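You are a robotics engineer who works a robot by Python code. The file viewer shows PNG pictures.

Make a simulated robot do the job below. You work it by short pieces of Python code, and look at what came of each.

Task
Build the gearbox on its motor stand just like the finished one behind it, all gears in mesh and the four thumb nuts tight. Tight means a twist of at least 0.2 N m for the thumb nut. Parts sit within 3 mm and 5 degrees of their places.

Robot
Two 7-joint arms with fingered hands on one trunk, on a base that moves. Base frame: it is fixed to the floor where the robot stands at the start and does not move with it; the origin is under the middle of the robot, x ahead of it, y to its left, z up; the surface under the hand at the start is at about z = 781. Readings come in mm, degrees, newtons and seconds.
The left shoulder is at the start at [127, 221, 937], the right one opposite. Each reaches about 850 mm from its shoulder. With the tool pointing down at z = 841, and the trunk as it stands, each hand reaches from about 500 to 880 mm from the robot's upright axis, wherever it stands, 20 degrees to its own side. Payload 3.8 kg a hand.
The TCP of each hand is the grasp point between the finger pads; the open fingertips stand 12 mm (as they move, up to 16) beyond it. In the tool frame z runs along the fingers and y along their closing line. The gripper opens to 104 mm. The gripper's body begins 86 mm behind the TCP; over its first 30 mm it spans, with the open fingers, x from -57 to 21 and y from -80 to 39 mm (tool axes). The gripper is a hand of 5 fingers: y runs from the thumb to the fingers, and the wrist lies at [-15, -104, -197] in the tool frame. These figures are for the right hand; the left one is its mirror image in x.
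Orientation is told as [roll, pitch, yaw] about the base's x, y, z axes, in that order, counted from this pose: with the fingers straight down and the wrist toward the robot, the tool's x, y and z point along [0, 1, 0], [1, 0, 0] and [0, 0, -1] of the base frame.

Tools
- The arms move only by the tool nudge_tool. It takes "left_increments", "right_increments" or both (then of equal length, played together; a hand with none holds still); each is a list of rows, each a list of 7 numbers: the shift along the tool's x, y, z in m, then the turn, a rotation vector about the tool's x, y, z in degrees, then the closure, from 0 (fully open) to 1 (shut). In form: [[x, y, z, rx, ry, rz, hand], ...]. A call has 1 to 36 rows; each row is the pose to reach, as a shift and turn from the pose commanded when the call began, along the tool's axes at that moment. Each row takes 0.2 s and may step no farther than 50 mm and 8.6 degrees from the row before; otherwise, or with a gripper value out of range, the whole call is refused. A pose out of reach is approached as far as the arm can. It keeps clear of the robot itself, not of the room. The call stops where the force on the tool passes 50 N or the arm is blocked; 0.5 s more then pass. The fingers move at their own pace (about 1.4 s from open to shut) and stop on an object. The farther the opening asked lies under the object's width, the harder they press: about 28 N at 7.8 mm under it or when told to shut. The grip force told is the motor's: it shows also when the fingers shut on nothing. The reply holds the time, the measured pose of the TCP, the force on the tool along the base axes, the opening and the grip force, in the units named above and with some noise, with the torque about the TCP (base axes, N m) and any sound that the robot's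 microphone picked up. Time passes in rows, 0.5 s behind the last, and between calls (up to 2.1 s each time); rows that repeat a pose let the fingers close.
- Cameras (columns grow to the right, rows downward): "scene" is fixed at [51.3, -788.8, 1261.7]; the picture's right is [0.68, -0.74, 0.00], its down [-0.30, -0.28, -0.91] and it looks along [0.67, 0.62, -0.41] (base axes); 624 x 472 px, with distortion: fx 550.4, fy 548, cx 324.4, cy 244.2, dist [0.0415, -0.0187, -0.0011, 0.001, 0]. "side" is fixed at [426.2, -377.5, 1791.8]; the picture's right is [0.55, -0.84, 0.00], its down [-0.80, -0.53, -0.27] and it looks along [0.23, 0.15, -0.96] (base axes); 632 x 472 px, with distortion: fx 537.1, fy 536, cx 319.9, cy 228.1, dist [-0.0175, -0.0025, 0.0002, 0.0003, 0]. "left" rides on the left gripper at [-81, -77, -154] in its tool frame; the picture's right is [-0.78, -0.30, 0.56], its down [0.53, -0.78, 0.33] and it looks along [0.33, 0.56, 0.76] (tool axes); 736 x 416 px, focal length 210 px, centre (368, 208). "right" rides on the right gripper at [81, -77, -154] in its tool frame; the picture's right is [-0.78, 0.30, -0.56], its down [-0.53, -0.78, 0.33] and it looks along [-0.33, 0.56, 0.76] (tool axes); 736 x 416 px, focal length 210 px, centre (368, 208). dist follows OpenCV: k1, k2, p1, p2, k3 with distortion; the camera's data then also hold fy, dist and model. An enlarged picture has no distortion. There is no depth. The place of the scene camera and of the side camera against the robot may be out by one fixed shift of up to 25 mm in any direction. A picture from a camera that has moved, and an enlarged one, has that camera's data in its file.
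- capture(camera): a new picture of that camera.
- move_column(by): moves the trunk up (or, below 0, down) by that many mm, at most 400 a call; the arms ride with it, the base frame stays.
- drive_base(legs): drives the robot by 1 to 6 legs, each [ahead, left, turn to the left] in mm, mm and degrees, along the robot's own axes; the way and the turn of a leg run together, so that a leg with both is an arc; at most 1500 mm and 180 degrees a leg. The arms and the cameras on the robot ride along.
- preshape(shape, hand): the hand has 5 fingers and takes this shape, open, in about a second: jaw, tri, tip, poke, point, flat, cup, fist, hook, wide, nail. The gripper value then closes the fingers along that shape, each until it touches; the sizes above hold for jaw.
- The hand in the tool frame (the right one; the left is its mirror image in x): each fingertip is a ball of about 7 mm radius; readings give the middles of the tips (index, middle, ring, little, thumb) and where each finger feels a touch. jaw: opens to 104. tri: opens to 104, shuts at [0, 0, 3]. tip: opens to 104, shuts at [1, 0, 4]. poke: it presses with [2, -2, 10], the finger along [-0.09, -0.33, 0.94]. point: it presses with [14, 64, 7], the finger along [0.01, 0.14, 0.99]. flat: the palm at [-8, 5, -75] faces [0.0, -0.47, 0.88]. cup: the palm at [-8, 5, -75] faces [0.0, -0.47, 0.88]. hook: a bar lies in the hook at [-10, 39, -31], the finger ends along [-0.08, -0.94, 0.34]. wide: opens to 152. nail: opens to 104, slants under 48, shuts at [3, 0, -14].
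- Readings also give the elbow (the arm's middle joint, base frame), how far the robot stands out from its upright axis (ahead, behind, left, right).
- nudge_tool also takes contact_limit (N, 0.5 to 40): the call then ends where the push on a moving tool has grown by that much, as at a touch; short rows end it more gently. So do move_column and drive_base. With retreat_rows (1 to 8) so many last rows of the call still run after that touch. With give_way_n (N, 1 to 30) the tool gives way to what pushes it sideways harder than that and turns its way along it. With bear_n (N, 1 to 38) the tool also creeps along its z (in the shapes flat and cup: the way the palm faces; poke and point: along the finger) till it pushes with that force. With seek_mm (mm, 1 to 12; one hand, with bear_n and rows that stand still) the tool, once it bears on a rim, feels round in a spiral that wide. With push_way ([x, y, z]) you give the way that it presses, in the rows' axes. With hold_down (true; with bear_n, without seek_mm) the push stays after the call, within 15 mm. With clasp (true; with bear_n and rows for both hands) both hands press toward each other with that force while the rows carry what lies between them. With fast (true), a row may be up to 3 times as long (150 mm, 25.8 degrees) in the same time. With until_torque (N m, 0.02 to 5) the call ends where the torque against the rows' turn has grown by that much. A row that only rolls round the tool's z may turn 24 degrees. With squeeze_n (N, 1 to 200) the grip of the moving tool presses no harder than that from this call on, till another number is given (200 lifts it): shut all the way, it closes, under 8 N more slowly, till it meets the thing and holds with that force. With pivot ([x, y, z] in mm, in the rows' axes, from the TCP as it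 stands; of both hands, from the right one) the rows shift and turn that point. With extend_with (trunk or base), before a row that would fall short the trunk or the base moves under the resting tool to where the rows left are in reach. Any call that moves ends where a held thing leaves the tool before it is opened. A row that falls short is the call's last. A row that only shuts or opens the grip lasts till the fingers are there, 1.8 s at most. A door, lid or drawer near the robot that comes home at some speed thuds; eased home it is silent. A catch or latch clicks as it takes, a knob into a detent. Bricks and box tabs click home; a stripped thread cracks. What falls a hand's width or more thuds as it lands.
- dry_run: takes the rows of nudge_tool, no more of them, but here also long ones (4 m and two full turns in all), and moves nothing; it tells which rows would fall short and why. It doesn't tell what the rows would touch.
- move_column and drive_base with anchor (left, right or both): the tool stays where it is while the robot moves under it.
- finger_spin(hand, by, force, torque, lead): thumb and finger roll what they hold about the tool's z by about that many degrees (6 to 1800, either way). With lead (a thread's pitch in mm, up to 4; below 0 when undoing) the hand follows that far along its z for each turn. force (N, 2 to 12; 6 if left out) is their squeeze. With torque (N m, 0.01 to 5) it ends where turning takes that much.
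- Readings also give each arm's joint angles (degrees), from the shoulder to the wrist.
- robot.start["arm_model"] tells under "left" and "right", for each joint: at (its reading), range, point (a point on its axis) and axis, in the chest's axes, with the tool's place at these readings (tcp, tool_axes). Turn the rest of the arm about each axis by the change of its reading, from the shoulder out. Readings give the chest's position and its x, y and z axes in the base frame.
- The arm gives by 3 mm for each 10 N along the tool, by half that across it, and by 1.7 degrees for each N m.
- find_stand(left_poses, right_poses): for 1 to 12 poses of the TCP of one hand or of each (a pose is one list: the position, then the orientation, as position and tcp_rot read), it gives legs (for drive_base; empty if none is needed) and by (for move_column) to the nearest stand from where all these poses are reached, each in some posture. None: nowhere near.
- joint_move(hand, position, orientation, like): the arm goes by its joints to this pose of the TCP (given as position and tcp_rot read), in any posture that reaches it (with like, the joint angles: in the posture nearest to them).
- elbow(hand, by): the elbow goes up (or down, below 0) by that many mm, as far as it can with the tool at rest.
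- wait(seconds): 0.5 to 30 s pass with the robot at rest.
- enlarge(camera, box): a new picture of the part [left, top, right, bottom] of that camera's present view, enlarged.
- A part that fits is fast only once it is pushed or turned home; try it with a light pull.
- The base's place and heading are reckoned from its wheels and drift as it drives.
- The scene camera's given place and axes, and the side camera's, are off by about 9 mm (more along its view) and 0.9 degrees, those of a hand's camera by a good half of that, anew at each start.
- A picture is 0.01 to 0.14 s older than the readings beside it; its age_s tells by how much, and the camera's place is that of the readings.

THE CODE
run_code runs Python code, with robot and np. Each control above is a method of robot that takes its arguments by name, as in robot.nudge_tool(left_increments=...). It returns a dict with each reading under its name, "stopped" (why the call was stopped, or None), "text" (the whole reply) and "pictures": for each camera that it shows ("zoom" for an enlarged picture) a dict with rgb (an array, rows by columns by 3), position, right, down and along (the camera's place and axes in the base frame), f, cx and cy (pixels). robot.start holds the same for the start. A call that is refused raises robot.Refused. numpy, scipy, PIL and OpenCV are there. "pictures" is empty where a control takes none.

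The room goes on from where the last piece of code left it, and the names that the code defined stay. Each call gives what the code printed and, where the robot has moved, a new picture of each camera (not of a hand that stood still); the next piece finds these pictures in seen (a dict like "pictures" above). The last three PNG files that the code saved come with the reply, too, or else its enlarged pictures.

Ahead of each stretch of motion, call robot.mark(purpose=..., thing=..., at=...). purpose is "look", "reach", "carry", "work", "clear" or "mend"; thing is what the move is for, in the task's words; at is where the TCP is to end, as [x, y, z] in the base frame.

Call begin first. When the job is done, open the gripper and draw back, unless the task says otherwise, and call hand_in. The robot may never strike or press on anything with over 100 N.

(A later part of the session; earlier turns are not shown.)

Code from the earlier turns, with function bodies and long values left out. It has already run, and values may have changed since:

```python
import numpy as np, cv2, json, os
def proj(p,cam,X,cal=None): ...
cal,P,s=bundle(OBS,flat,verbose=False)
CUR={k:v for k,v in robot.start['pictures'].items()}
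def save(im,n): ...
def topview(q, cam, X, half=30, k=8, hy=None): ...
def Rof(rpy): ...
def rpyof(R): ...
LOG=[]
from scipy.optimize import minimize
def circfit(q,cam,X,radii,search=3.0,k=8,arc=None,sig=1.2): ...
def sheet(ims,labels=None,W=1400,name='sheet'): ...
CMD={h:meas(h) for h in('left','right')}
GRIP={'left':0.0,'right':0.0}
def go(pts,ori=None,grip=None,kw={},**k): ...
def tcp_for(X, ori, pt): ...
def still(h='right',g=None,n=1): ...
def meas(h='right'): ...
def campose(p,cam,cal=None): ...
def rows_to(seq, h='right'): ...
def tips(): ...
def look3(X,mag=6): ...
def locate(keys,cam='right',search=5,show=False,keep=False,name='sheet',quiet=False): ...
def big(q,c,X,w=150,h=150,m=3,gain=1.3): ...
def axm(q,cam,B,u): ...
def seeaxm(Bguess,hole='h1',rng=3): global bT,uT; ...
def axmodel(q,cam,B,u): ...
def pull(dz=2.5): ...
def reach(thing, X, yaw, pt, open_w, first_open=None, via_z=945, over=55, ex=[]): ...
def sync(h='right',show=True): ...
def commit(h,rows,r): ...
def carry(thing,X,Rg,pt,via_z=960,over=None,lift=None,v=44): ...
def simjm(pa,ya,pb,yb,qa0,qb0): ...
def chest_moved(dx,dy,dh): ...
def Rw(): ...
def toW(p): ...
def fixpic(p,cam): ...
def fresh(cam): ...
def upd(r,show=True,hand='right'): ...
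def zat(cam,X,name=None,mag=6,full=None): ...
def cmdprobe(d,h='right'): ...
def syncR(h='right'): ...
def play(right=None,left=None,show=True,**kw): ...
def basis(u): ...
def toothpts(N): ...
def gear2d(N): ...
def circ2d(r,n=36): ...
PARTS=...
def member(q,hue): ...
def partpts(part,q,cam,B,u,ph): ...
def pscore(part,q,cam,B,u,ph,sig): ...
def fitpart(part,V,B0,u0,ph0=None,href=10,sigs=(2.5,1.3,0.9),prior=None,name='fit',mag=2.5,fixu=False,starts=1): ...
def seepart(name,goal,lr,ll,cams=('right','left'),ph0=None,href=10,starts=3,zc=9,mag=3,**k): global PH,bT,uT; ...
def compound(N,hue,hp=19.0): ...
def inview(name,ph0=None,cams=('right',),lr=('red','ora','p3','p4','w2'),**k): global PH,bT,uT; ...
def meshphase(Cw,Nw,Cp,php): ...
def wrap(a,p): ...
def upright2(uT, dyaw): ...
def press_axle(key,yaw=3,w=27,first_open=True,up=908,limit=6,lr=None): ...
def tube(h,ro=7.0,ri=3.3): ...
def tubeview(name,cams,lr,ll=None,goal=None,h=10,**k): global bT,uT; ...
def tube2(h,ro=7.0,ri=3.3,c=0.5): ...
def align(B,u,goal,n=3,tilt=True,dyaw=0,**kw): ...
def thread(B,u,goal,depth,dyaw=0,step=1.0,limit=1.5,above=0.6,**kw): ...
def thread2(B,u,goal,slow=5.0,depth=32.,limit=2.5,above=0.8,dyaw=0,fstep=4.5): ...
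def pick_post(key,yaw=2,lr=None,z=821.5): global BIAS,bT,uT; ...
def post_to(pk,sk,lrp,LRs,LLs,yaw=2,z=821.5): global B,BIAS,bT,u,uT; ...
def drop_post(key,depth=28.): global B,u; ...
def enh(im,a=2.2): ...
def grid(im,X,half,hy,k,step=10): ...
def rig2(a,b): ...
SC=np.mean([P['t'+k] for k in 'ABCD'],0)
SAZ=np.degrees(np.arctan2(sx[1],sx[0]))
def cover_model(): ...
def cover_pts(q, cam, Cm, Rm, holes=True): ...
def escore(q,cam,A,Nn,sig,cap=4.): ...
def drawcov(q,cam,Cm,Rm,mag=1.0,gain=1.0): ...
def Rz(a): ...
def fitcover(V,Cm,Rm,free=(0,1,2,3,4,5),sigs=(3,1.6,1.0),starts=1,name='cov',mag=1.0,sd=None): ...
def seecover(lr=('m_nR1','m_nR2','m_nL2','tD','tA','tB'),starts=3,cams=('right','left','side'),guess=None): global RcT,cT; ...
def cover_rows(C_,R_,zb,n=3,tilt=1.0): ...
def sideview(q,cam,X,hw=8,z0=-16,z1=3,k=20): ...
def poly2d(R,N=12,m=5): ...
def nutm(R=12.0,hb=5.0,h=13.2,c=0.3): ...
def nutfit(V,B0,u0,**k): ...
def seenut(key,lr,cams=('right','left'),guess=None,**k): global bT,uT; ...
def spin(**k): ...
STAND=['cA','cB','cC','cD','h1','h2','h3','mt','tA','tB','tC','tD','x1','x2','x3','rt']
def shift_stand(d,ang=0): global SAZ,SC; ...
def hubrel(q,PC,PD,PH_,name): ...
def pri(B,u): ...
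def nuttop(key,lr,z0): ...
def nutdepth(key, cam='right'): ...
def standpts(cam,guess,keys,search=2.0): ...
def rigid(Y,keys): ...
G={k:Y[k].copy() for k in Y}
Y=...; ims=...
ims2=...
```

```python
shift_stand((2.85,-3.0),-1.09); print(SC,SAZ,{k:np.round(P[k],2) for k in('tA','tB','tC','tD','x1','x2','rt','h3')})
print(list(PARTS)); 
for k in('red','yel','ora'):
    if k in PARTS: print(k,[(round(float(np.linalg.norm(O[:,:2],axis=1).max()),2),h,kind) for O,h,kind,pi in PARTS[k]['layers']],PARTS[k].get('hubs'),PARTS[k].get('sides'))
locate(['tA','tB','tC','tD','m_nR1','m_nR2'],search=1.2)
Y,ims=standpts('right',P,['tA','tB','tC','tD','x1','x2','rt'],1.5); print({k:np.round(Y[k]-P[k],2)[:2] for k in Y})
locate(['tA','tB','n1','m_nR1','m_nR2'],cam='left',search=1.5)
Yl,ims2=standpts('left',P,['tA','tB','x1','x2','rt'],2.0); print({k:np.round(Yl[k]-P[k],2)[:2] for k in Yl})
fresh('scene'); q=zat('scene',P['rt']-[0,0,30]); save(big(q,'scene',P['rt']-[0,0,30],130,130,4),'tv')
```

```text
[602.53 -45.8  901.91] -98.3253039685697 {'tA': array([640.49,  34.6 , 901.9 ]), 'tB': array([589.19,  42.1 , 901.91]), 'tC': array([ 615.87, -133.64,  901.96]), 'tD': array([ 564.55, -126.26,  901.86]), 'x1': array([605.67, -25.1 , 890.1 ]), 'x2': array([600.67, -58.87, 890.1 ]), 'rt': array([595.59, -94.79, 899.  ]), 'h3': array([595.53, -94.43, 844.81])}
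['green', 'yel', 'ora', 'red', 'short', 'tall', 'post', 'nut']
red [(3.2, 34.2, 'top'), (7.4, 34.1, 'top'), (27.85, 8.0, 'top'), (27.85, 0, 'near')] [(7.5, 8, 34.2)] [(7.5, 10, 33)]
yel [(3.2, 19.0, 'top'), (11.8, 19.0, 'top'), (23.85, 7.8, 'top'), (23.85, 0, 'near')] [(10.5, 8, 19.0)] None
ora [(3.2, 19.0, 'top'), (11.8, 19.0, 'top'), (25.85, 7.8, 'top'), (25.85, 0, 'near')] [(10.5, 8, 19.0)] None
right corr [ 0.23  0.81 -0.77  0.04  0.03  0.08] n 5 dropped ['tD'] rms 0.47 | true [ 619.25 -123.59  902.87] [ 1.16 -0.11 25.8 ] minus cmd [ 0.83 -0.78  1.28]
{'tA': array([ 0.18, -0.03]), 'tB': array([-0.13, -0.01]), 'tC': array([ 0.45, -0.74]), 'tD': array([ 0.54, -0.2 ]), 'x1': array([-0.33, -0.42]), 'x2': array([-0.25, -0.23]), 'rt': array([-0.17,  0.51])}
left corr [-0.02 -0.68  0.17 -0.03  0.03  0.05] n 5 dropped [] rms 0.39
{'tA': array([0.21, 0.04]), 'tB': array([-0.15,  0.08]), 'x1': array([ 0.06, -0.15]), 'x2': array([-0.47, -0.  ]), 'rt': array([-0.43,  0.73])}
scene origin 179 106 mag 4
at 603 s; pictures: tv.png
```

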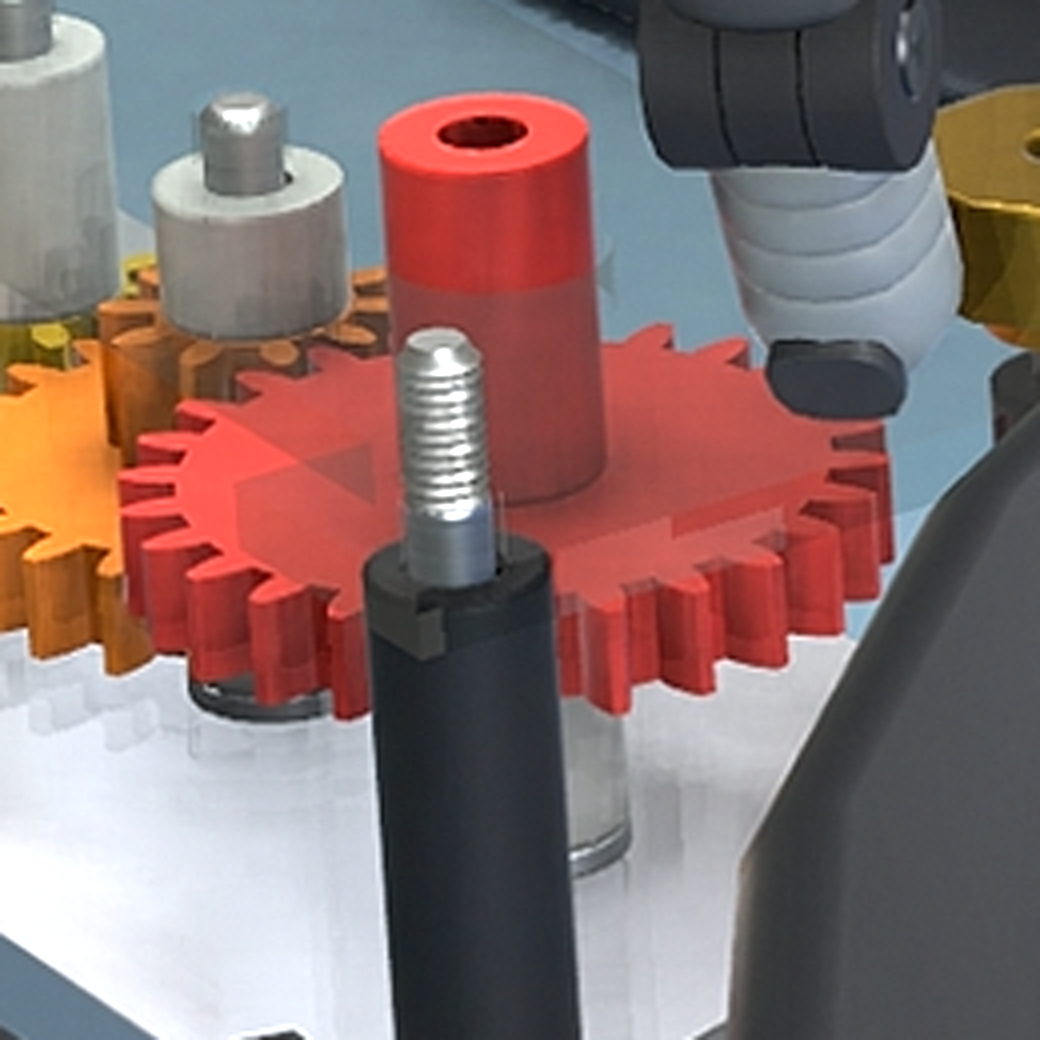

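```python
B0=P['rt']-[0,0,34.2]
V=[(zat(c,B0+[0,0,15],mag=m),c) for c,m in(('right',4),('left',6))]
Br,ur,phr=fitpart(PARTS['red'],V,B0,np.array([0,0,1.]),None,href=15,mag=2,starts=3)
print('base minus home',Br-B0,'u %',ur*100,'top',Br+ur*34.2-P['rt'],phr)
Br,ur,phr=fitpart(PARTS['red'],V[:1],B0,np.array([0,0,1.]),phr,href=15,mag=2,starts=3,prior=lambda B,u:10*(B[2]-864.8)**2,name='fit2')
print('right only: base minus home',Br-B0,'u %',ur*100,'top',Br+ur*34.2-P['rt'],phr)
```

```text
scores [np.float64(2531.4), np.float64(2531.4), np.float64(2531.4)]
base minus home [-0.21  0.45 -0.1 ] u % [  0.56   0.04 100.  ] top [-0.02  0.47 -0.1 ] [np.float64(10.9043091118055)]
scores [np.float64(1386.3), np.float64(1385.5), np.float64(1385.5)]
right only: base minus home [ 0.14  0.48 -0.65] u % [ -0.48  -0.36 100.  ] top [-0.02  0.36 -0.65] [np.float64(11.09034657652929)]
at 603 s; pictures: fit.png, fit2.png
```

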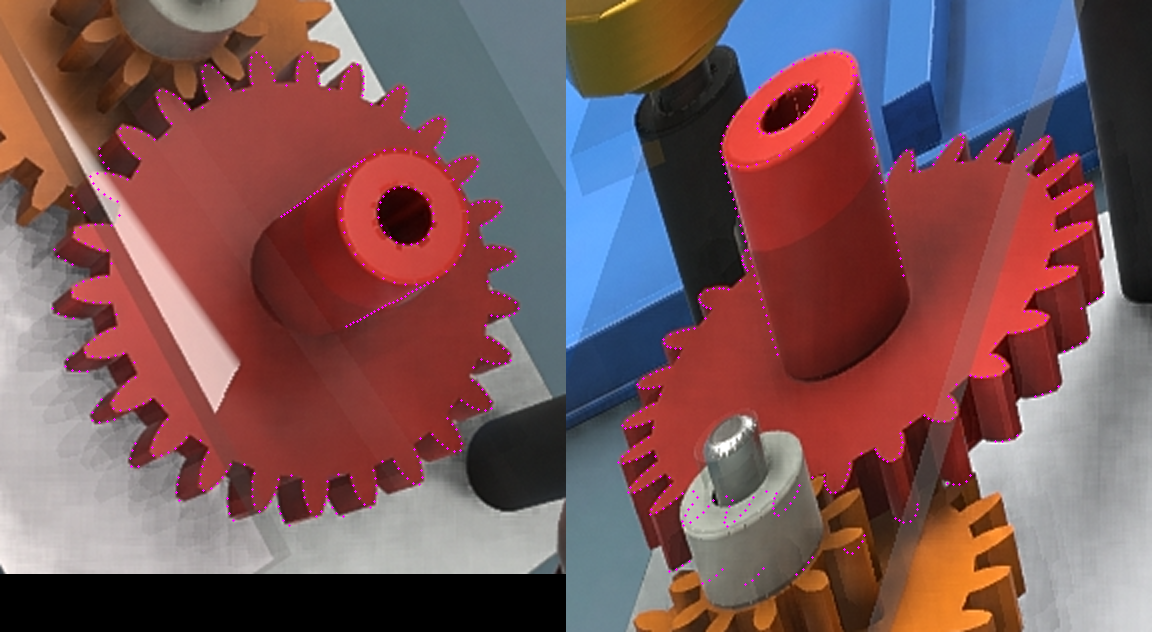

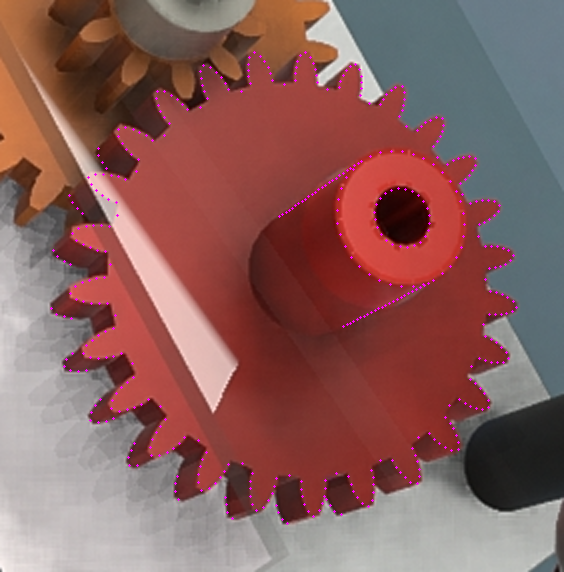

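```python
def brief(l):
    d=dict(x.split(': ',1) for x in l.split('\n') if ': ' in x)
    return ' '.join(str(d.get(k,'')) for k in('clock','right_position','right_tcp_rot','right_force','right_mean force','right_moment','right_gripper_width','right_gripper_force','right_shape','heard'))+' '+' '.join(x[:60] for x in l.split('\n') if x.startswith('stopped'))
for i,l in enumerate(LOG):
    if 'heard' in l:
        print('   ',brief(LOG[i-1])); print('>>>',brief(l))
```

```text
38.3 [597.2, -55.2, 891.7] [-2.4, -4.0, 10.3] [0.2, -0.3, -1.1]  [0.02, -0.02, -0.05] 0.0 7.4 tri  
>>> 41.2 [597.1, -56.6, 881.0] [-2.5, -3.9, 10.3] [0.2, -0.5, 1.4]  [-0.01, 0.01, 0.01] 0.0 7.4 tri snap stopped in row 10 (right hand): the force on the tool change
    67.6 [582.2, -33.7, 902.2] [-0.1, 0.0, 5.2] [1.0, 0.0, -0.8]  [-0.04, -0.01, -0.01] 24.4 0.1 tri  
>>> 69.8 [582.4, -32.5, 901.5] [0.0, -0.5, 5.0] [-1.0, -1.3, 3.5]  [0.02, -0.08, -0.01] 22.8 0.0 tri snap stopped in row 9 (right hand): the force on the tool changed
    80.8 [593.5, -89.7, 889.2] [-0.5, -1.5, 5.2] [0.0, 0.0, -0.3]  [-0.04, -0.05, -0.02] 0.1 8.2 tri  
>>> 83.9 [593.0, -90.0, 878.1] [-0.5, -1.5, 5.2] [-0.3, 0.0, 2.0]  [-0.01, 0.0, 0.02] 0.1 8.1 tri snap stopped in row 12 (right hand): the force on the tool change
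    101.6 [606.3, 12.3, 879.6] [1.0, -8.0, 3.1] [0.7, 1.0, -0.8]  [0.03, -0.01, 0.04] 4.0 9.8 tri  
>>> 105.4 [603.3, 10.4, 862.7] [1.0, -7.9, 3.0] [-0.1, -1.3, 1.5]  [-0.02, 0.08, -0.04] 3.7 10.2 tri snap stopped in row 16 (right hand): the force on the tool change
    122.1 [597.6, -19.8, 912.4] [0.3, -2.2, -1.2] [-0.1, 0.1, -0.7]  [-0.01, -0.04, 0.02] 17.2 12.1 tri  
>>> 124.2 [596.8, -20.1, 901.3] [0.2, -1.9, -1.2] [-0.6, -0.9, -0.6]  [-0.01, -0.03, -0.01] 17.2 11.7 tri pop 
    131.8 [581.5, -30.3, 903.0] [0.0, 0.3, 3.2] [-0.3, -0.3, 0.0]  [-0.01, 0.0, 0.03] 27.3 0.0 tri  
>>> 134.0 [581.3, -31.6, 900.4] [0.2, -0.3, 3.4] [0.9, 0.7, 0.6]  [0.0, -0.02, 0.03] 27.7 0.1 tri snap stopped in row 8 (right hand): the force on the tool changed
    163.8 [596.8, -56.7, 911.5] [-1.1, -3.1, 9.1] [0.8, -0.4, -0.4]  [0.02, 0.01, -0.02] 16.1 11.9 tri  
>>> 166.6 [596.7, -56.5, 899.8] [-1.0, -3.2, 9.1] [0.2, 0.3, -0.6]  [0.01, 0.02, -0.01] 16.1 12.0 tri pop 
    174.0 [575.6, -66.4, 904.3] [-0.3, 0.1, 5.1] [-0.6, -0.1, 0.3]  [0.04, -0.01, -0.02] 31.9 0.1 tri  
>>> 176.6 [577.5, -64.8, 900.8] [0.0, -0.4, 5.0] [-0.6, -0.4, 2.7]  [0.01, -0.02, -0.03] 30.7 0.1 tri snap stopped in row 9 (right hand): the force on the tool changed
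    203.4 [593.4, -91.5, 914.6] [-2.0, -3.5, -8.5] [0.2, -0.6, -0.5]  [0.03, -0.02, -0.04] 6.1 5.2 tri  
>>> 205.2 [592.9, -90.8, 907.5] [-1.7, -3.2, -7.5] [-0.8, 0.6, -0.1]  [-0.01, 0.0, -0.01] 3.5 5.4 tri pop 
    217.4 [569.0, -96.3, 903.3] [-0.4, 0.1, -6.7] [-0.2, -0.4, -0.5]  [0.0, -0.02, 0.01] 25.7 0.1 tri  
>>> 219.6 [570.2, -97.0, 899.4] [0.0, -0.2, -6.7] [0.6, -0.5, 0.4]  [0.01, 0.01, 0.01] 27.6 0.1 tri snap stopped in row 8 (right hand): the force on the tool changed
    377.5 [584.8, 46.4, 905.4] [0.6, -0.9, -2.5] [-0.1, -0.5, -1.0]  [0.0, 0.02, 0.01] 25.7 0.0 tip  
>>> 448.4 [594.4, 23.4, 898.7] [1.0, -1.4, -25.6] [-1.4, -3.2, 6.5] [-1.74, -1.15, 6.57] [-0.14, -0.17, -0.05] 34.8 0.1 tip pop stopped: it turns too hard, or the strokes slip, at about 0.
    456.8 [601.0, -21.6, 897.7] [0.3, -25.1, -4.9] [-1.6, 0.6, 4.8]  [0.01, -0.02, 0.01] 0.3 0.1 poke  
>>> 458.5 [599.6, -22.7, 897.7] [0.2, -25.0, -4.9] [0.6, -0.7, 2.0]  [0.02, 0.02, -0.01] 0.3 0.1 poke pop stopped in row 6 (right hand): the force on the tool changed
    459.8 [599.7, -22.6, 897.7] [0.2, -25.0, -4.8] [-0.4, 0.8, 2.3]  [0.0, -0.03, -0.01] 0.3 0.0 poke  stopped in row 4 (right hand): the force on the tool changed
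>>> 462.2 [599.5, -23.0, 896.6] [0.3, -25.4, -5.0] [-0.4, 1.4, 8.2] [-1.75, 0.69, 8.48] [0.05, -0.04, -0.03] 0.3 0.0 poke snap 
    464.2 [597.0, -56.6, 902.8] [0.2, -25.1, -4.8] [-0.1, 0.3, -0.1]  [0.02, 0.02, 0.0] 0.3 0.0 poke  
>>> 467.4 [593.7, -55.1, 896.3] [0.4, -25.5, -4.8] [-1.6, 0.5, 9.2] [-1.57, 0.19, 9.02] [0.01, -0.08, 0.01] 0.3 0.0 poke snap 
    548.1 [614.9, -130.1, 902.3] [-0.1, 0.4, -2.7] [-0.3, 0.8, -0.6]  [0.04, -0.02, -0.01] 21.3 0.1 tip  
>>> 601.2 [619.1, -120.5, 900.7] [1.1, -0.1, 25.9] [-2.4, 0.4, -0.4]  [-0.02, 0.01, -0.01] 12.9 8.9 tip pop stopped: it has come off its thread and is still held
at 603 s; pictures: none, as the robot has not moved
```

```python
from scipy.ndimage import map_coordinates, gaussian_filter
def nutface(key,cam='right',z=902.8,q=None,k=12,mask=None):
    # centre and flats of a nut's top face, fitted as a 12-gon plus its bore in the level plane z
    X=np.array([P[key][0],P[key][1],z]); q=q or zat(cam,X); half=18
    im=topview(q,cam,X,half,k); g=np.stack([gaussian_filter(im[...,c].astype(float),1.3) for c in range(3)],-1)
    gy,gx=np.gradient(g,axis=0),np.gradient(g,axis=1); c0=half*k-.5
    def pts(x):
        a=np.radians(x[2]+30*np.arange(12))[:,None]; t=np.array([-2.2,-1.1,0,1.1,2.2])[None]
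        px=x[0]+x[3]*np.cos(a)-t*np.sin(a); py=x[1]+x[3]*np.sin(a)+t*np.cos(a); return px.ravel(),py.ravel(),np.repeat(a,5)
    def f(x):
        px,py,a=pts(x); rr=c0-px*k; cc=c0-py*k
        v=np.stack([map_coordinates(gy[...,c],[rr,cc],order=1)*np.cos(a)+map_coordinates(gx[...,c],[rr,cc],order=1)*np.sin(a) for c in range(3)],-1)
        return -np.sqrt(np.linalg.norm(v,axis=1)+.3).mean()+0.5*((x[3]-11.75)/0.5)**2*0.2
    st=sorted((f([a,b,p,11.75]),a,b,p) for a in np.arange(-2,2.1,.4) for b in np.arange(-2,2.1,.4) for p in range(0,30,5))[:6]
    s=min((minimize(f,[a,b,p,11.75],method='Nelder-Mead',options=dict(xatol=.01,fatol=1e-4,initial_simplex=np.array([a,b,p,11.75])+np.vstack([np.zeros(4),np.diag([.2,.2,2,.15])]))) for _,a,b,p in st),key=lambda s:s.fun)
    px,py,a=pts(s.x); vis=im.copy()
    for a_,b_ in zip(px,py): cv2.circle(vis,(int(round(c0-b_*k)),int(round(c0-a_*k))),1,(255,0,255),-1)
    return X+[s.x[0],s.x[1],0],s.x[2]%30,s.x[3],vis
locate(['tA','tB','tC','tD','m_nR1','m_nR2'],search=1.2)
ims=[]
for key,cam in(('tC','right'),('tB','right'),('tB','left')):
    Yn,ph,rr,vis=nutface(key,cam); ims.append(vis); q=zat(cam,P[key]); T_,s,v1=circfit(q,cam,P[key],[2.0],1.2,k=12)
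    C,_=campose(q,cam); d=Yn-C; t=((T_[:2]-C[:2])@d[:2])/(d[:2]@d[:2]); X=C+d*t
    print(key,cam,'face',Yn-P[key],'flats %.1f r %.2f'%(ph,rr),'tip',T_-P[key],'top over tip %.2f'%(X[2]-T_[2]),'across',X[:2]-T_[:2])
save(np.hstack(ims),'tv')
```

```text
right corr [ 0.33  1.09 -0.92  0.    0.01  0.06] n 5 dropped ['tD'] rms 0.41 | true [ 619.39 -123.42  902.77] [ 1.13 -0.11 25.79] minus cmd [ 0.96 -0.61  1.18]
tC right face [ 0.79 -0.52  0.84] flats 27.1 r 11.88 tip [ 0.53 -0.56  0.  ] top over tip 1.13 across [0.06 0.13]
tB right face [-0.16 -0.27  0.89] flats 25.3 r 11.53 tip [-0.06  0.01  0.  ] top over tip 0.60 across [ 0.06 -0.04]
tB left face [-0.58  0.3   0.89] flats 25.4 r 11.79 tip [-0.15  0.07  0.  ] top over tip 0.59 across [-0.3  -0.12]
at 603 s; pictures: tv.png
```

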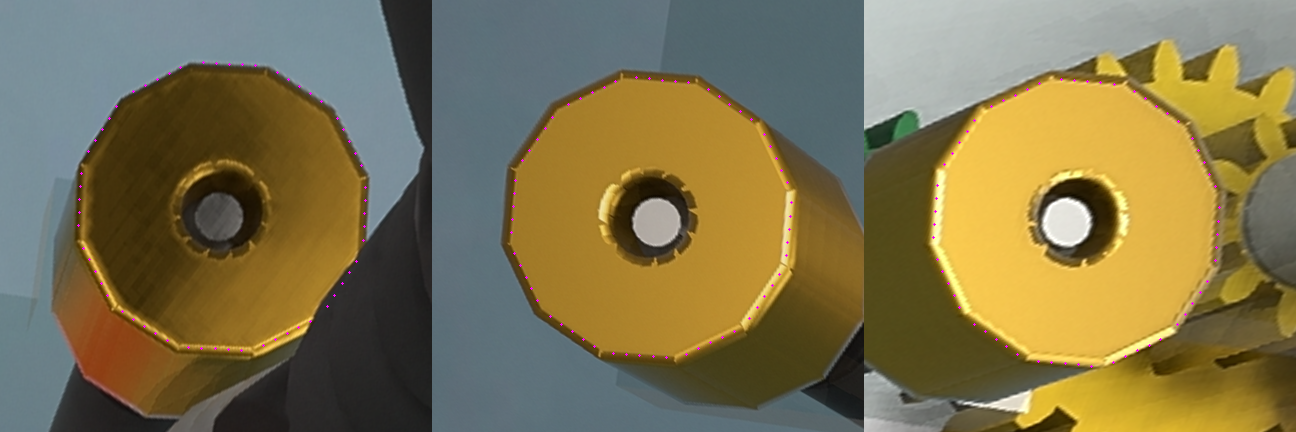

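```python
P['tC'][:2]+=[0.3,-0.35]; P['tD'][:2]+=[0.2,-0.15]
PG=np.array([0.3,-0.3,3.4])
off=meas()[0]-CMD['right'][0]
Rn=Rof([0,0,-3]); tgt=tcp_for([P['tC'][0],P['tC'][1],899.0],Rn,PG)-[1.0,-0.3,0.6]
robot.mark(purpose='mend',thing='thumb nut',at=tgt.tolist())
r=go([tgt],Rn,0.63,v=6,acc=3,wmax=7); tips()
def nutin(key,lr):
    locate(lr,search=1.5); pt,Rt=meas(); q=zat('right',P[key]); T_,s,v1=circfit(q,'right',P[key],[2.0],1.5,k=12)
    b=Rt.T@(np.array([T_[0],T_[1],898.7])-pt); print('stud in tool',b,'tip off',T_-P[key]); return b
b=nutin('tC',['tA','tB','tC','tD','m_nR1','m_nR2'])
```

```text
t=605.0 stop:  | pos [616.4, -134.0, 901.3] rot [-0.1, 0.0, np.float64(-3.09)] F [0.5, 1.1, 0.6] M [0.02, 0.01, 0.02] w 40.1 gf 0.1
tips [[-1.1, 26.7, 4.4], [-8.0, -4.0, -47.9], [-0.4, -26.7, 3.2]] []
right corr [-0.66  0.71 -0.25  0.08 -0.06 -0.1 ] n 6 dropped [] rms 0.54 | true [ 616.38 -134.75  901.83] [-0.01 -0.05 -3.26] minus cmd [ 0.93 -0.74  0.03]
stud in tool [ 0.78 -0.06  3.13] tip off [0.2  0.02 0.  ]
at 605 s; pictures: scene, right, side, 3214_zoom.png, 3215_zoom.png, 3216_zoom.png
```

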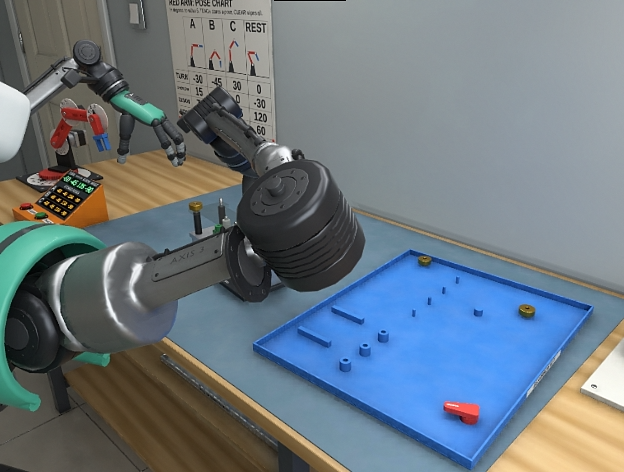

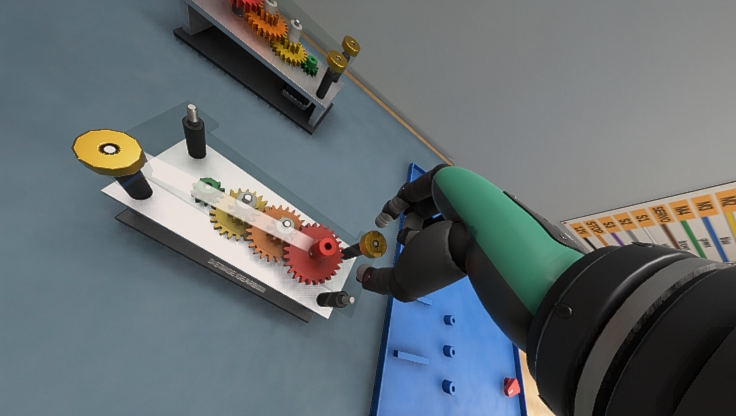

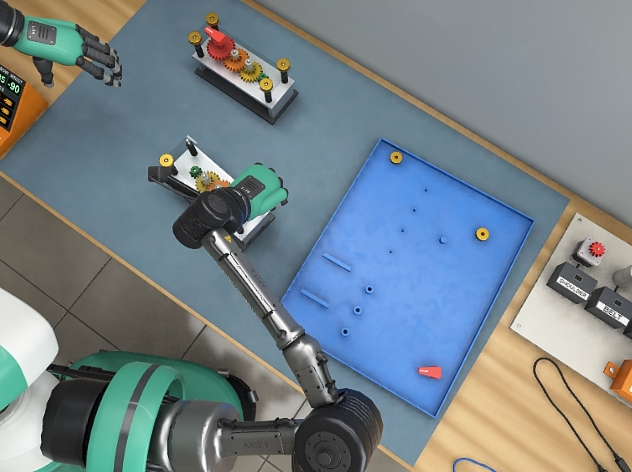

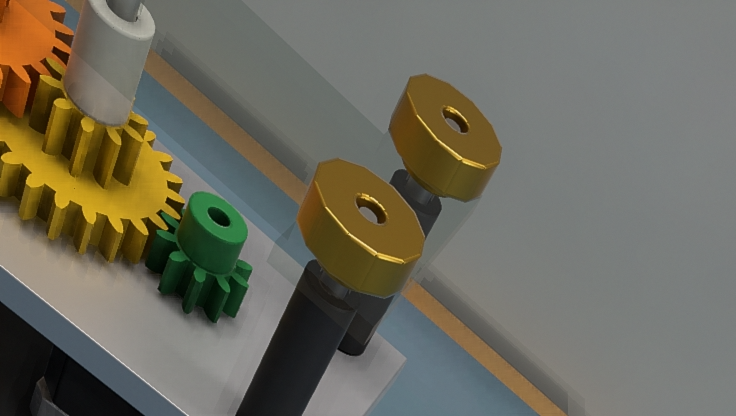

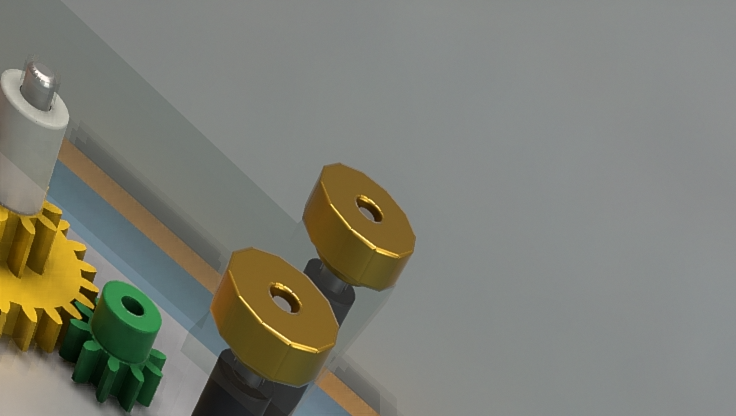

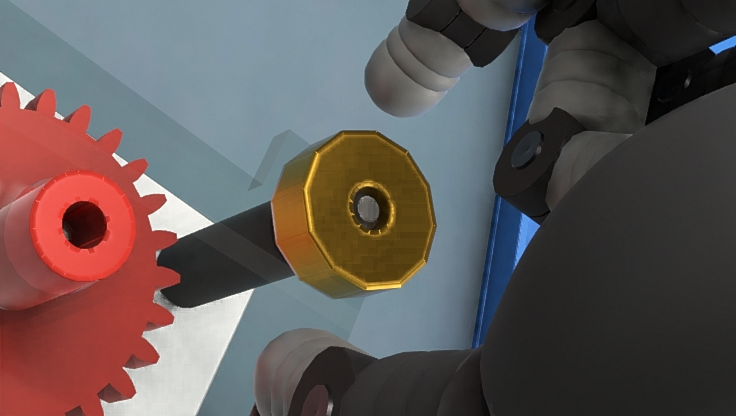

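```python
Y,ims=standpts('right',P,['tA','tB','tC','tD','x1','x2','rt'],1.5); print({k:np.round(Y[k]-P[k],2)[:2] for k in Y})
print('x1-x2 %.2f  x2-hub %.2f'%(np.linalg.norm((Y['x1']-Y['x2'])[:2]),np.linalg.norm((Y['rt']-Y['x2'])[:2])))
sheet(ims,W=1600)
```

```text
{'tA': array([ 0.11, -0.  ]), 'tB': array([-0.04, -0.02]), 'tC': array([0.2 , 0.02]), 'tD': array([-0.09, -0.04]), 'x1': array([-0.22,  0.02]), 'x2': array([-0.11,  0.28]), 'rt': array([-0.13,  0.96])}
x1-x2 33.86  x2-hub 35.60
at 605 s; pictures: sheet.png
```

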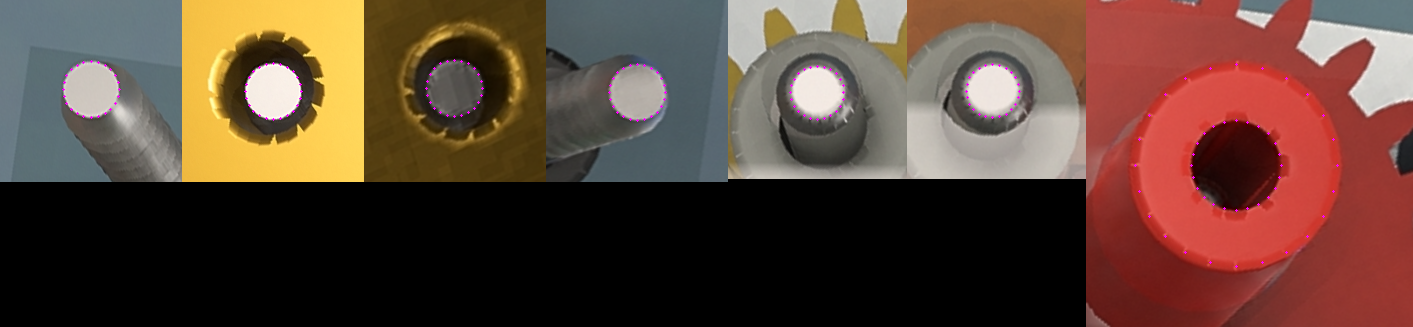

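```python
def turn(deg,b,step=5,g=None,hold=0,**kw):
    # turn the hand about the upright axis through the tool point b
    p0,Rc=CMD['right']; A=p0+Rc@np.array(b,float); n=int(np.ceil(abs(deg)/step)); g=GRIP['right'] if g is None else g; seq=[]
    for i in range(n):
        Rr=Rz(deg*(i+1)/n); seq.append((A+Rr@(p0-A),Rr@Rc,g))
    seq+=[seq[-1]]*hold
    r=play(right=rows_to(seq),**kw); tips(); return r
r=play(right=[[0.0004,0.0002,0,0,0,0,0.66],[0.0004,0.0002,0,0,0,0,1.0],[0.0004,0.0002,0,0,0,0,1.0]],squeeze_n=15); tips()
r=turn(30,[0.3,-0.3,3.2],step=4,hold=2)
Yn,ph,rr,vis=nutface('tC'); print('flats',ph); save(vis,'tv')
```

```text
t=606.9 stop:  | pos [616.7, -133.7, 901.8] rot [-0.1, 0.1, np.float64(-2.99)] F [-1.5, -0.6, 0.2] M [-0.07, 0.0, 0.0] w 22.5 gf 14.9
tips [[1.1, 16.0, 2.6], [-8.0, -4.6, -55.6], [0.7, -17.3, 2.1]] ['right_mean force: [-0.68, -0.3, 0.17]', 'right_touch: [[0.8, 11.9, 3.0], -, -, -, [1.3, -12.0, 2.5]]']
t=609.0 stop:  | pos [616.1, -133.7, 901.0] rot [0.2, -0.1, np.float64(26.81)] F [-1.1, -2.4, -0.4] M [0.03, -0.03, -0.13] w 21.3 gf 15.4
tips [[0.0, 16.0, 2.8], [-7.7, -2.1, -58.8], [3.4, -15.6, 1.4]] ['right_mean force: [-0.14, -3.02, 0.31]', 'right_touch: [[1.3, 12.0, 3.6], -, -, -, [2.7, -12.0, 1.8]]']
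stale view of right
flats 6.11495002651244
at 609 s; pictures: scene, right, side, tv.png
```

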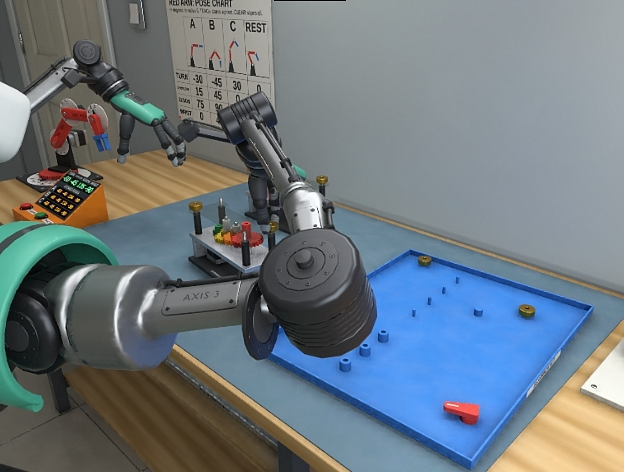

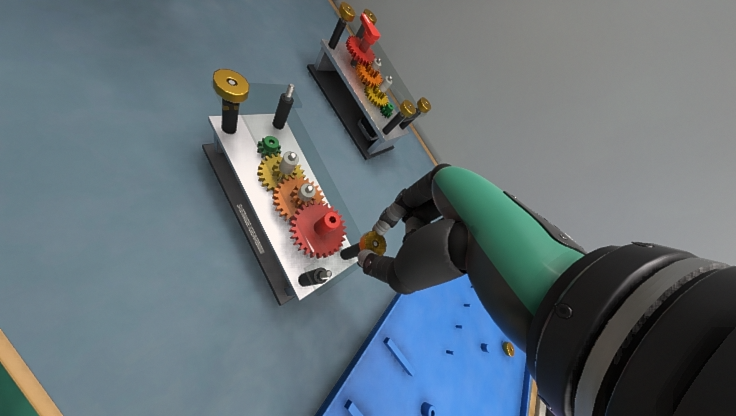

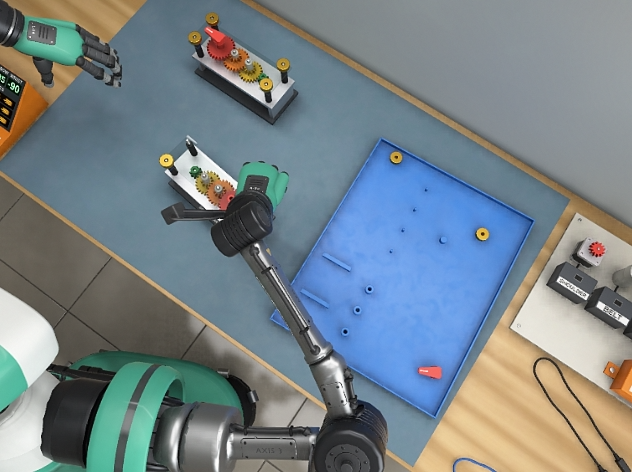

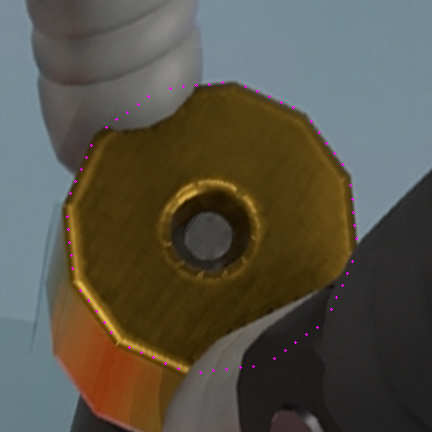

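```python
b=nutin('tC',['tA','tB','tC','tD','m_nR1','m_nR2'])
Yn,ph,rr,vis=nutface('tC'); print('flats',ph)
p0,Rc=CMD['right']
print(robot.dry_run(right_increments=rows_to([(p0,Rz(35)@Rc,1.0)]))['text'][:400])
look3(P['tC'])
```

```text
right corr [ 0.77 -0.11  0.42 -0.05  0.02  0.02] n 6 dropped [] rms 0.37 | true [ 616.33 -134.37  902.32] [ 0.12 -0.13 26.85] minus cmd [ 0.53 -0.94  0.52]
stud in tool [0.54 0.02 3.62] tip off [-0.06  0.12  0.  ]
flats 6.090433652072012
every row is in reach
right fingertips at the last pose, as now bent (base frame): [[624.0, -117.0, 899.0], [622.0, -137.0, 961.0], [637.0, -148.0, 968.0], [647.0, -153.0, 973.0], [605.0, -144.0, 900.0]]
at 609 s; pictures: scene, side, look.png
```

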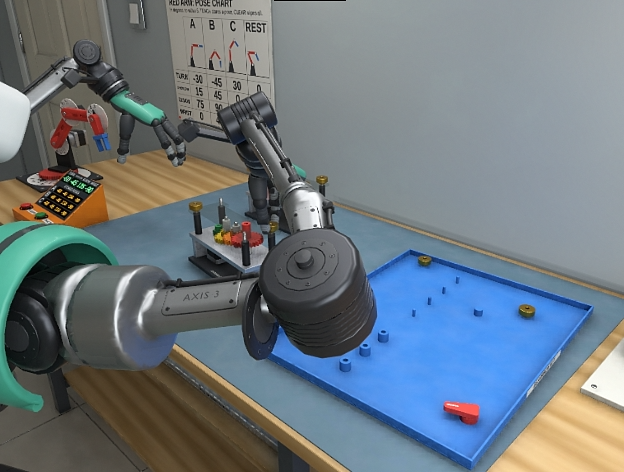

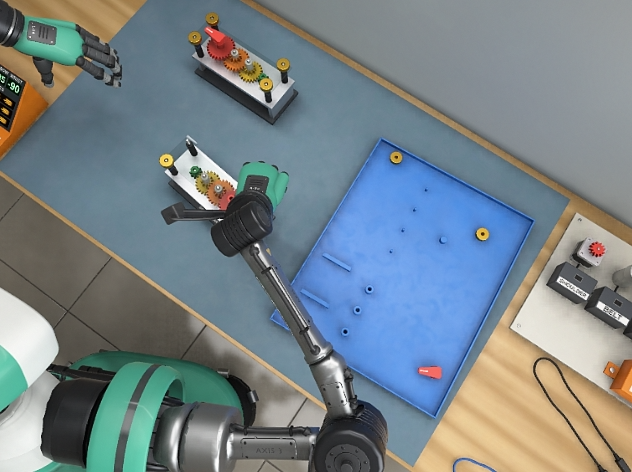

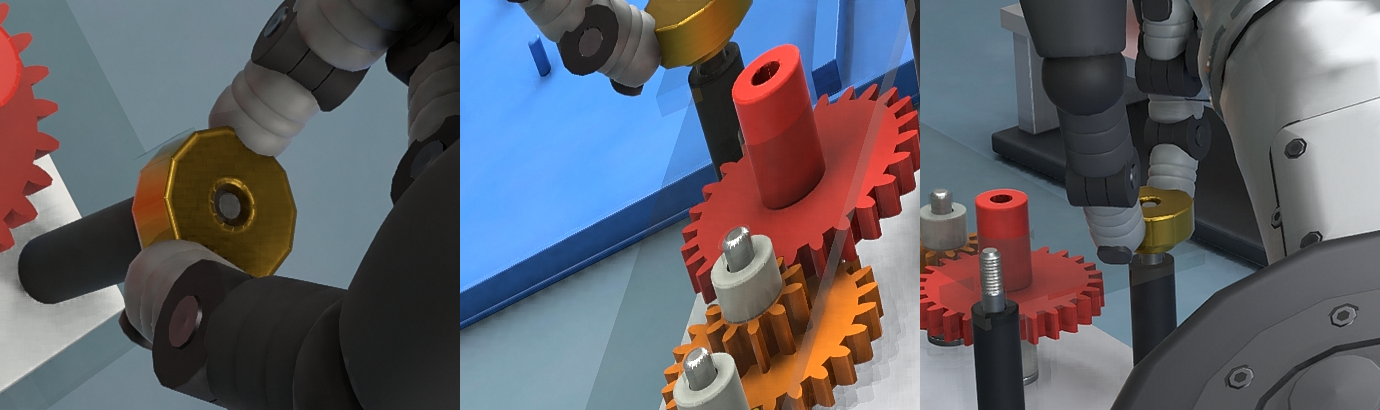

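```python
r=turn(30,[0.5,1.0,3.2],step=4,hold=2,squeeze_n=22)
b=nutin('tC',['tA','tB','tC','tD','m_nR1','m_nR2'])
Yn,ph,rr,vis=nutface('tC'); print('flats',ph,'elbow',r['right_elbow']); save(vis,'tv')
```

```text
t=611.1 stop:  | pos [615.5, -133.5, 901.9] rot [0.0, 0.0, np.float64(56.61)] F [-2.3, -1.0, -0.4] M [0.02, 0.04, -0.05] w 20.5 gf 22.4
tips [[1.3, 17.3, 3.3], [-7.7, -2.1, -58.8], [-1.2, -15.9, 1.8]] ['right_mean force: [-2.01, -0.05, 0.07]', 'right_touch: [[1.4, 12.3, 2.7], -, -, -, [-1.4, -11.3, 1.6]]']
right corr [ 0.2  -0.63  0.2  -0.07  0.05  0.1 ] n 6 dropped [] rms 0.38 | true [ 615.88 -133.61  902.32] [ 0.05  0.   56.69] minus cmd [-0.46  0.04  0.52]
stud in tool [-0.45 -0.1   3.62] tip off [0.02 0.06 0.  ]
flats 20.922658136385543 elbow [381.6, -468.1, 986.1]
at 611 s; pictures: scene, right, side, tv.png
```

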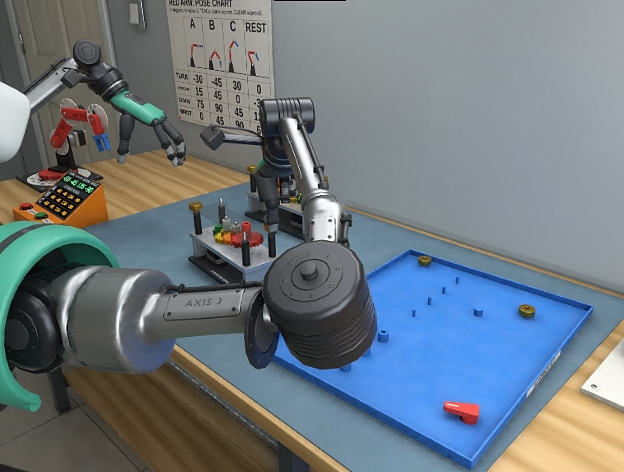

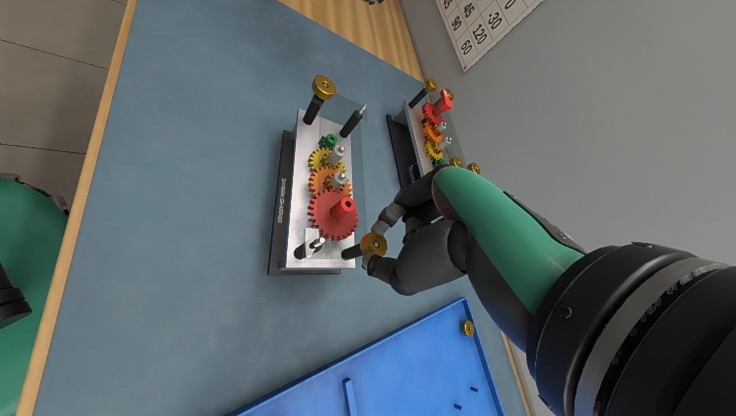

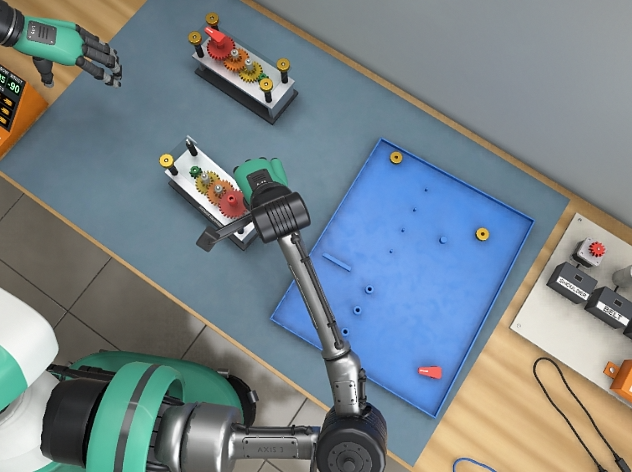

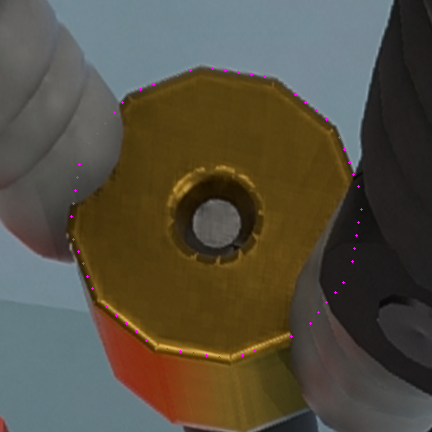

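```python
r=spin(by=-1080,force=8,lead=-1.1)
X,vis=nuttop('tC',['tA','tB','tD','m_nR1','m_nR2','rt'],906.0); save(vis,'tv')
```

```text
t=676.2 stop:  | pos [616.2, -134.0, 906.9] rot [-0.8, -0.1, np.float64(166.71)] F [0.2, -0.2, -0.1] M [0.01, 0.0, 0.01] w 31.6 gf 0.1
   >> fingers rolled: -830.0 | strokes: 6
tips [[1.1, 23.6, 3.0], [-8.7, -3.9, -47.0], [0.1, -23.9, 2.3]] ['right_mean force: [0.07, 0.32, -0.01]']
   syncR [ -0.83  -0.04 166.89] [1. 1. 1.]
   sync [ 616.52 -133.49  905.6 ] moved [0.18 0.15 3.8 ]
right corr [-0.25 -0.68  1.68 -0.01 -0.14 -0.08] n 3 dropped ['rt'] rms 2.81 | true [ 617.38 -134.94  907.21] [ -0.74   0.01 166.72] minus cmd [ 0.86 -1.45  1.61]
nut top [ 616.62 -133.73  904.87] off the stud [0.45 0.26]
at 676 s; pictures: scene, right, side, tv.png
```

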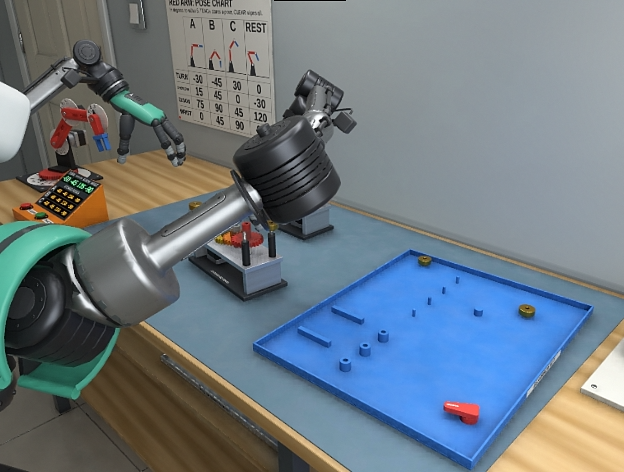

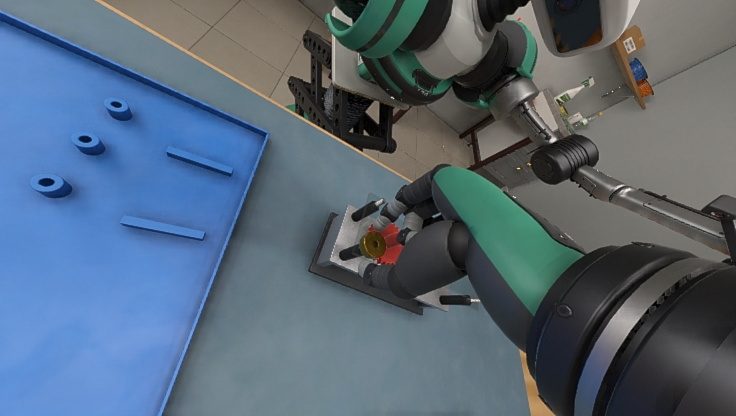

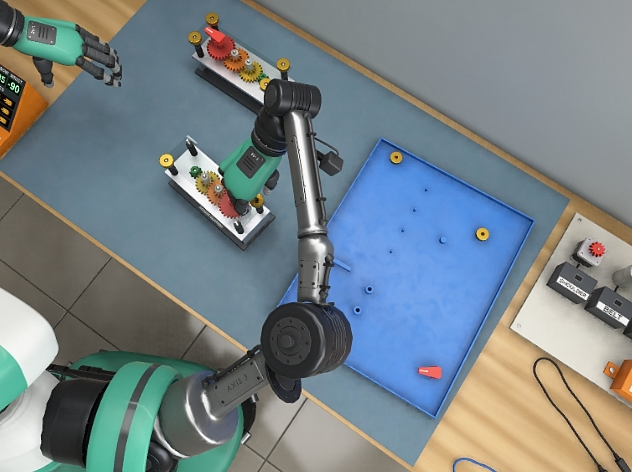

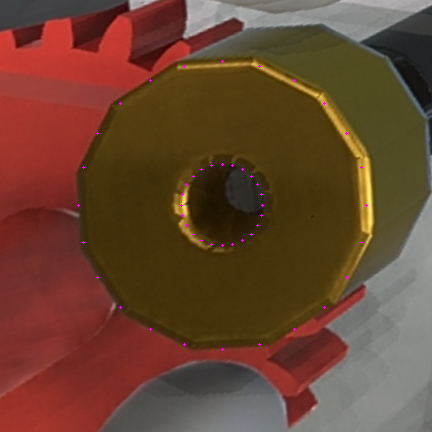

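```python
tgt=tcp_for([P['tC'][0],P['tC'][1],902.4],Rof([0,0,10]),PG)-[0.8,-0.6,0.4]
p0,Rc=CMD['right']; y0=rpyof(Rc)[2]; seq=[]; n=20
for i in range(n):
    t=(i+1)/n; s=t; seq.append((p0+(tgt-p0)*s,Rof([-0.83*(1-s),0,y0+(10-y0)*s]),0.66))
rows=rows_to(seq); print(robot.dry_run(right_increments=rows)['text'][:200])
robot.mark(purpose='mend',thing='thumb nut',at=tgt.tolist())
r=play(right=rows); tips(); print(r['right_elbow'],r['right_joint angles'])
locate(['tA','tB','tD','m_nR1','m_nR2'],search=2.5); pt,Rt=meas(); print('stud in tool',Rt.T@(np.array([*P['tC'][:2],902])-pt))
X,vis=nuttop('tC',['tA','tB','tD','m_nR1','m_nR2'],905.0); save(vis,'tv')
```

```text
every row is in reach
right fingertips at the last pose, as now bent (base frame): [[639.0, -127.0, 902.0], [614.0, -141.0, 953.0], [614.0, -158.0, 962.0], [615.0, -169.0, 968.0], [593.0, -136.0, 903.
t=680.6 stop:  | pos [615.7, -132.2, 905.1] rot [-0.1, -0.3, np.float64(9.81)] F [-0.3, 1.1, 0.0] M [-0.03, -0.01, 0.03] w 34.5 gf 0.1
tips [[0.4, 25.4, 4.4], [-8.7, -3.9, -47.0], [-0.1, -26.1, 3.2]] []
[365.4, -453.2, 1056.2] [24.8, 111.8, 24.1, 126.0, 90.1, -75.6, 59.9]
right corr [-0.93 -0.14 -0.35 -0.03  0.06  0.21] n 5 dropped [] rms 0.57 | true [ 616.67 -133.15  906.81] [-0.31 -0.16  9.92] minus cmd [0.95 0.49 1.41]
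stud in tool [-0.72 -0.65  4.81]
right corr [-0.83  0.01 -0.22 -0.05  0.13  0.15] n 5 dropped [] rms 0.33 | true [ 616.54 -133.16  906.86] [-0.32 -0.1   9.86] minus cmd [0.82 0.47 1.46]
nut top [ 616.26 -133.88  905.64] off the stud [0.08 0.11]
at 681 s; pictures: scene, right, side, tv.png
```

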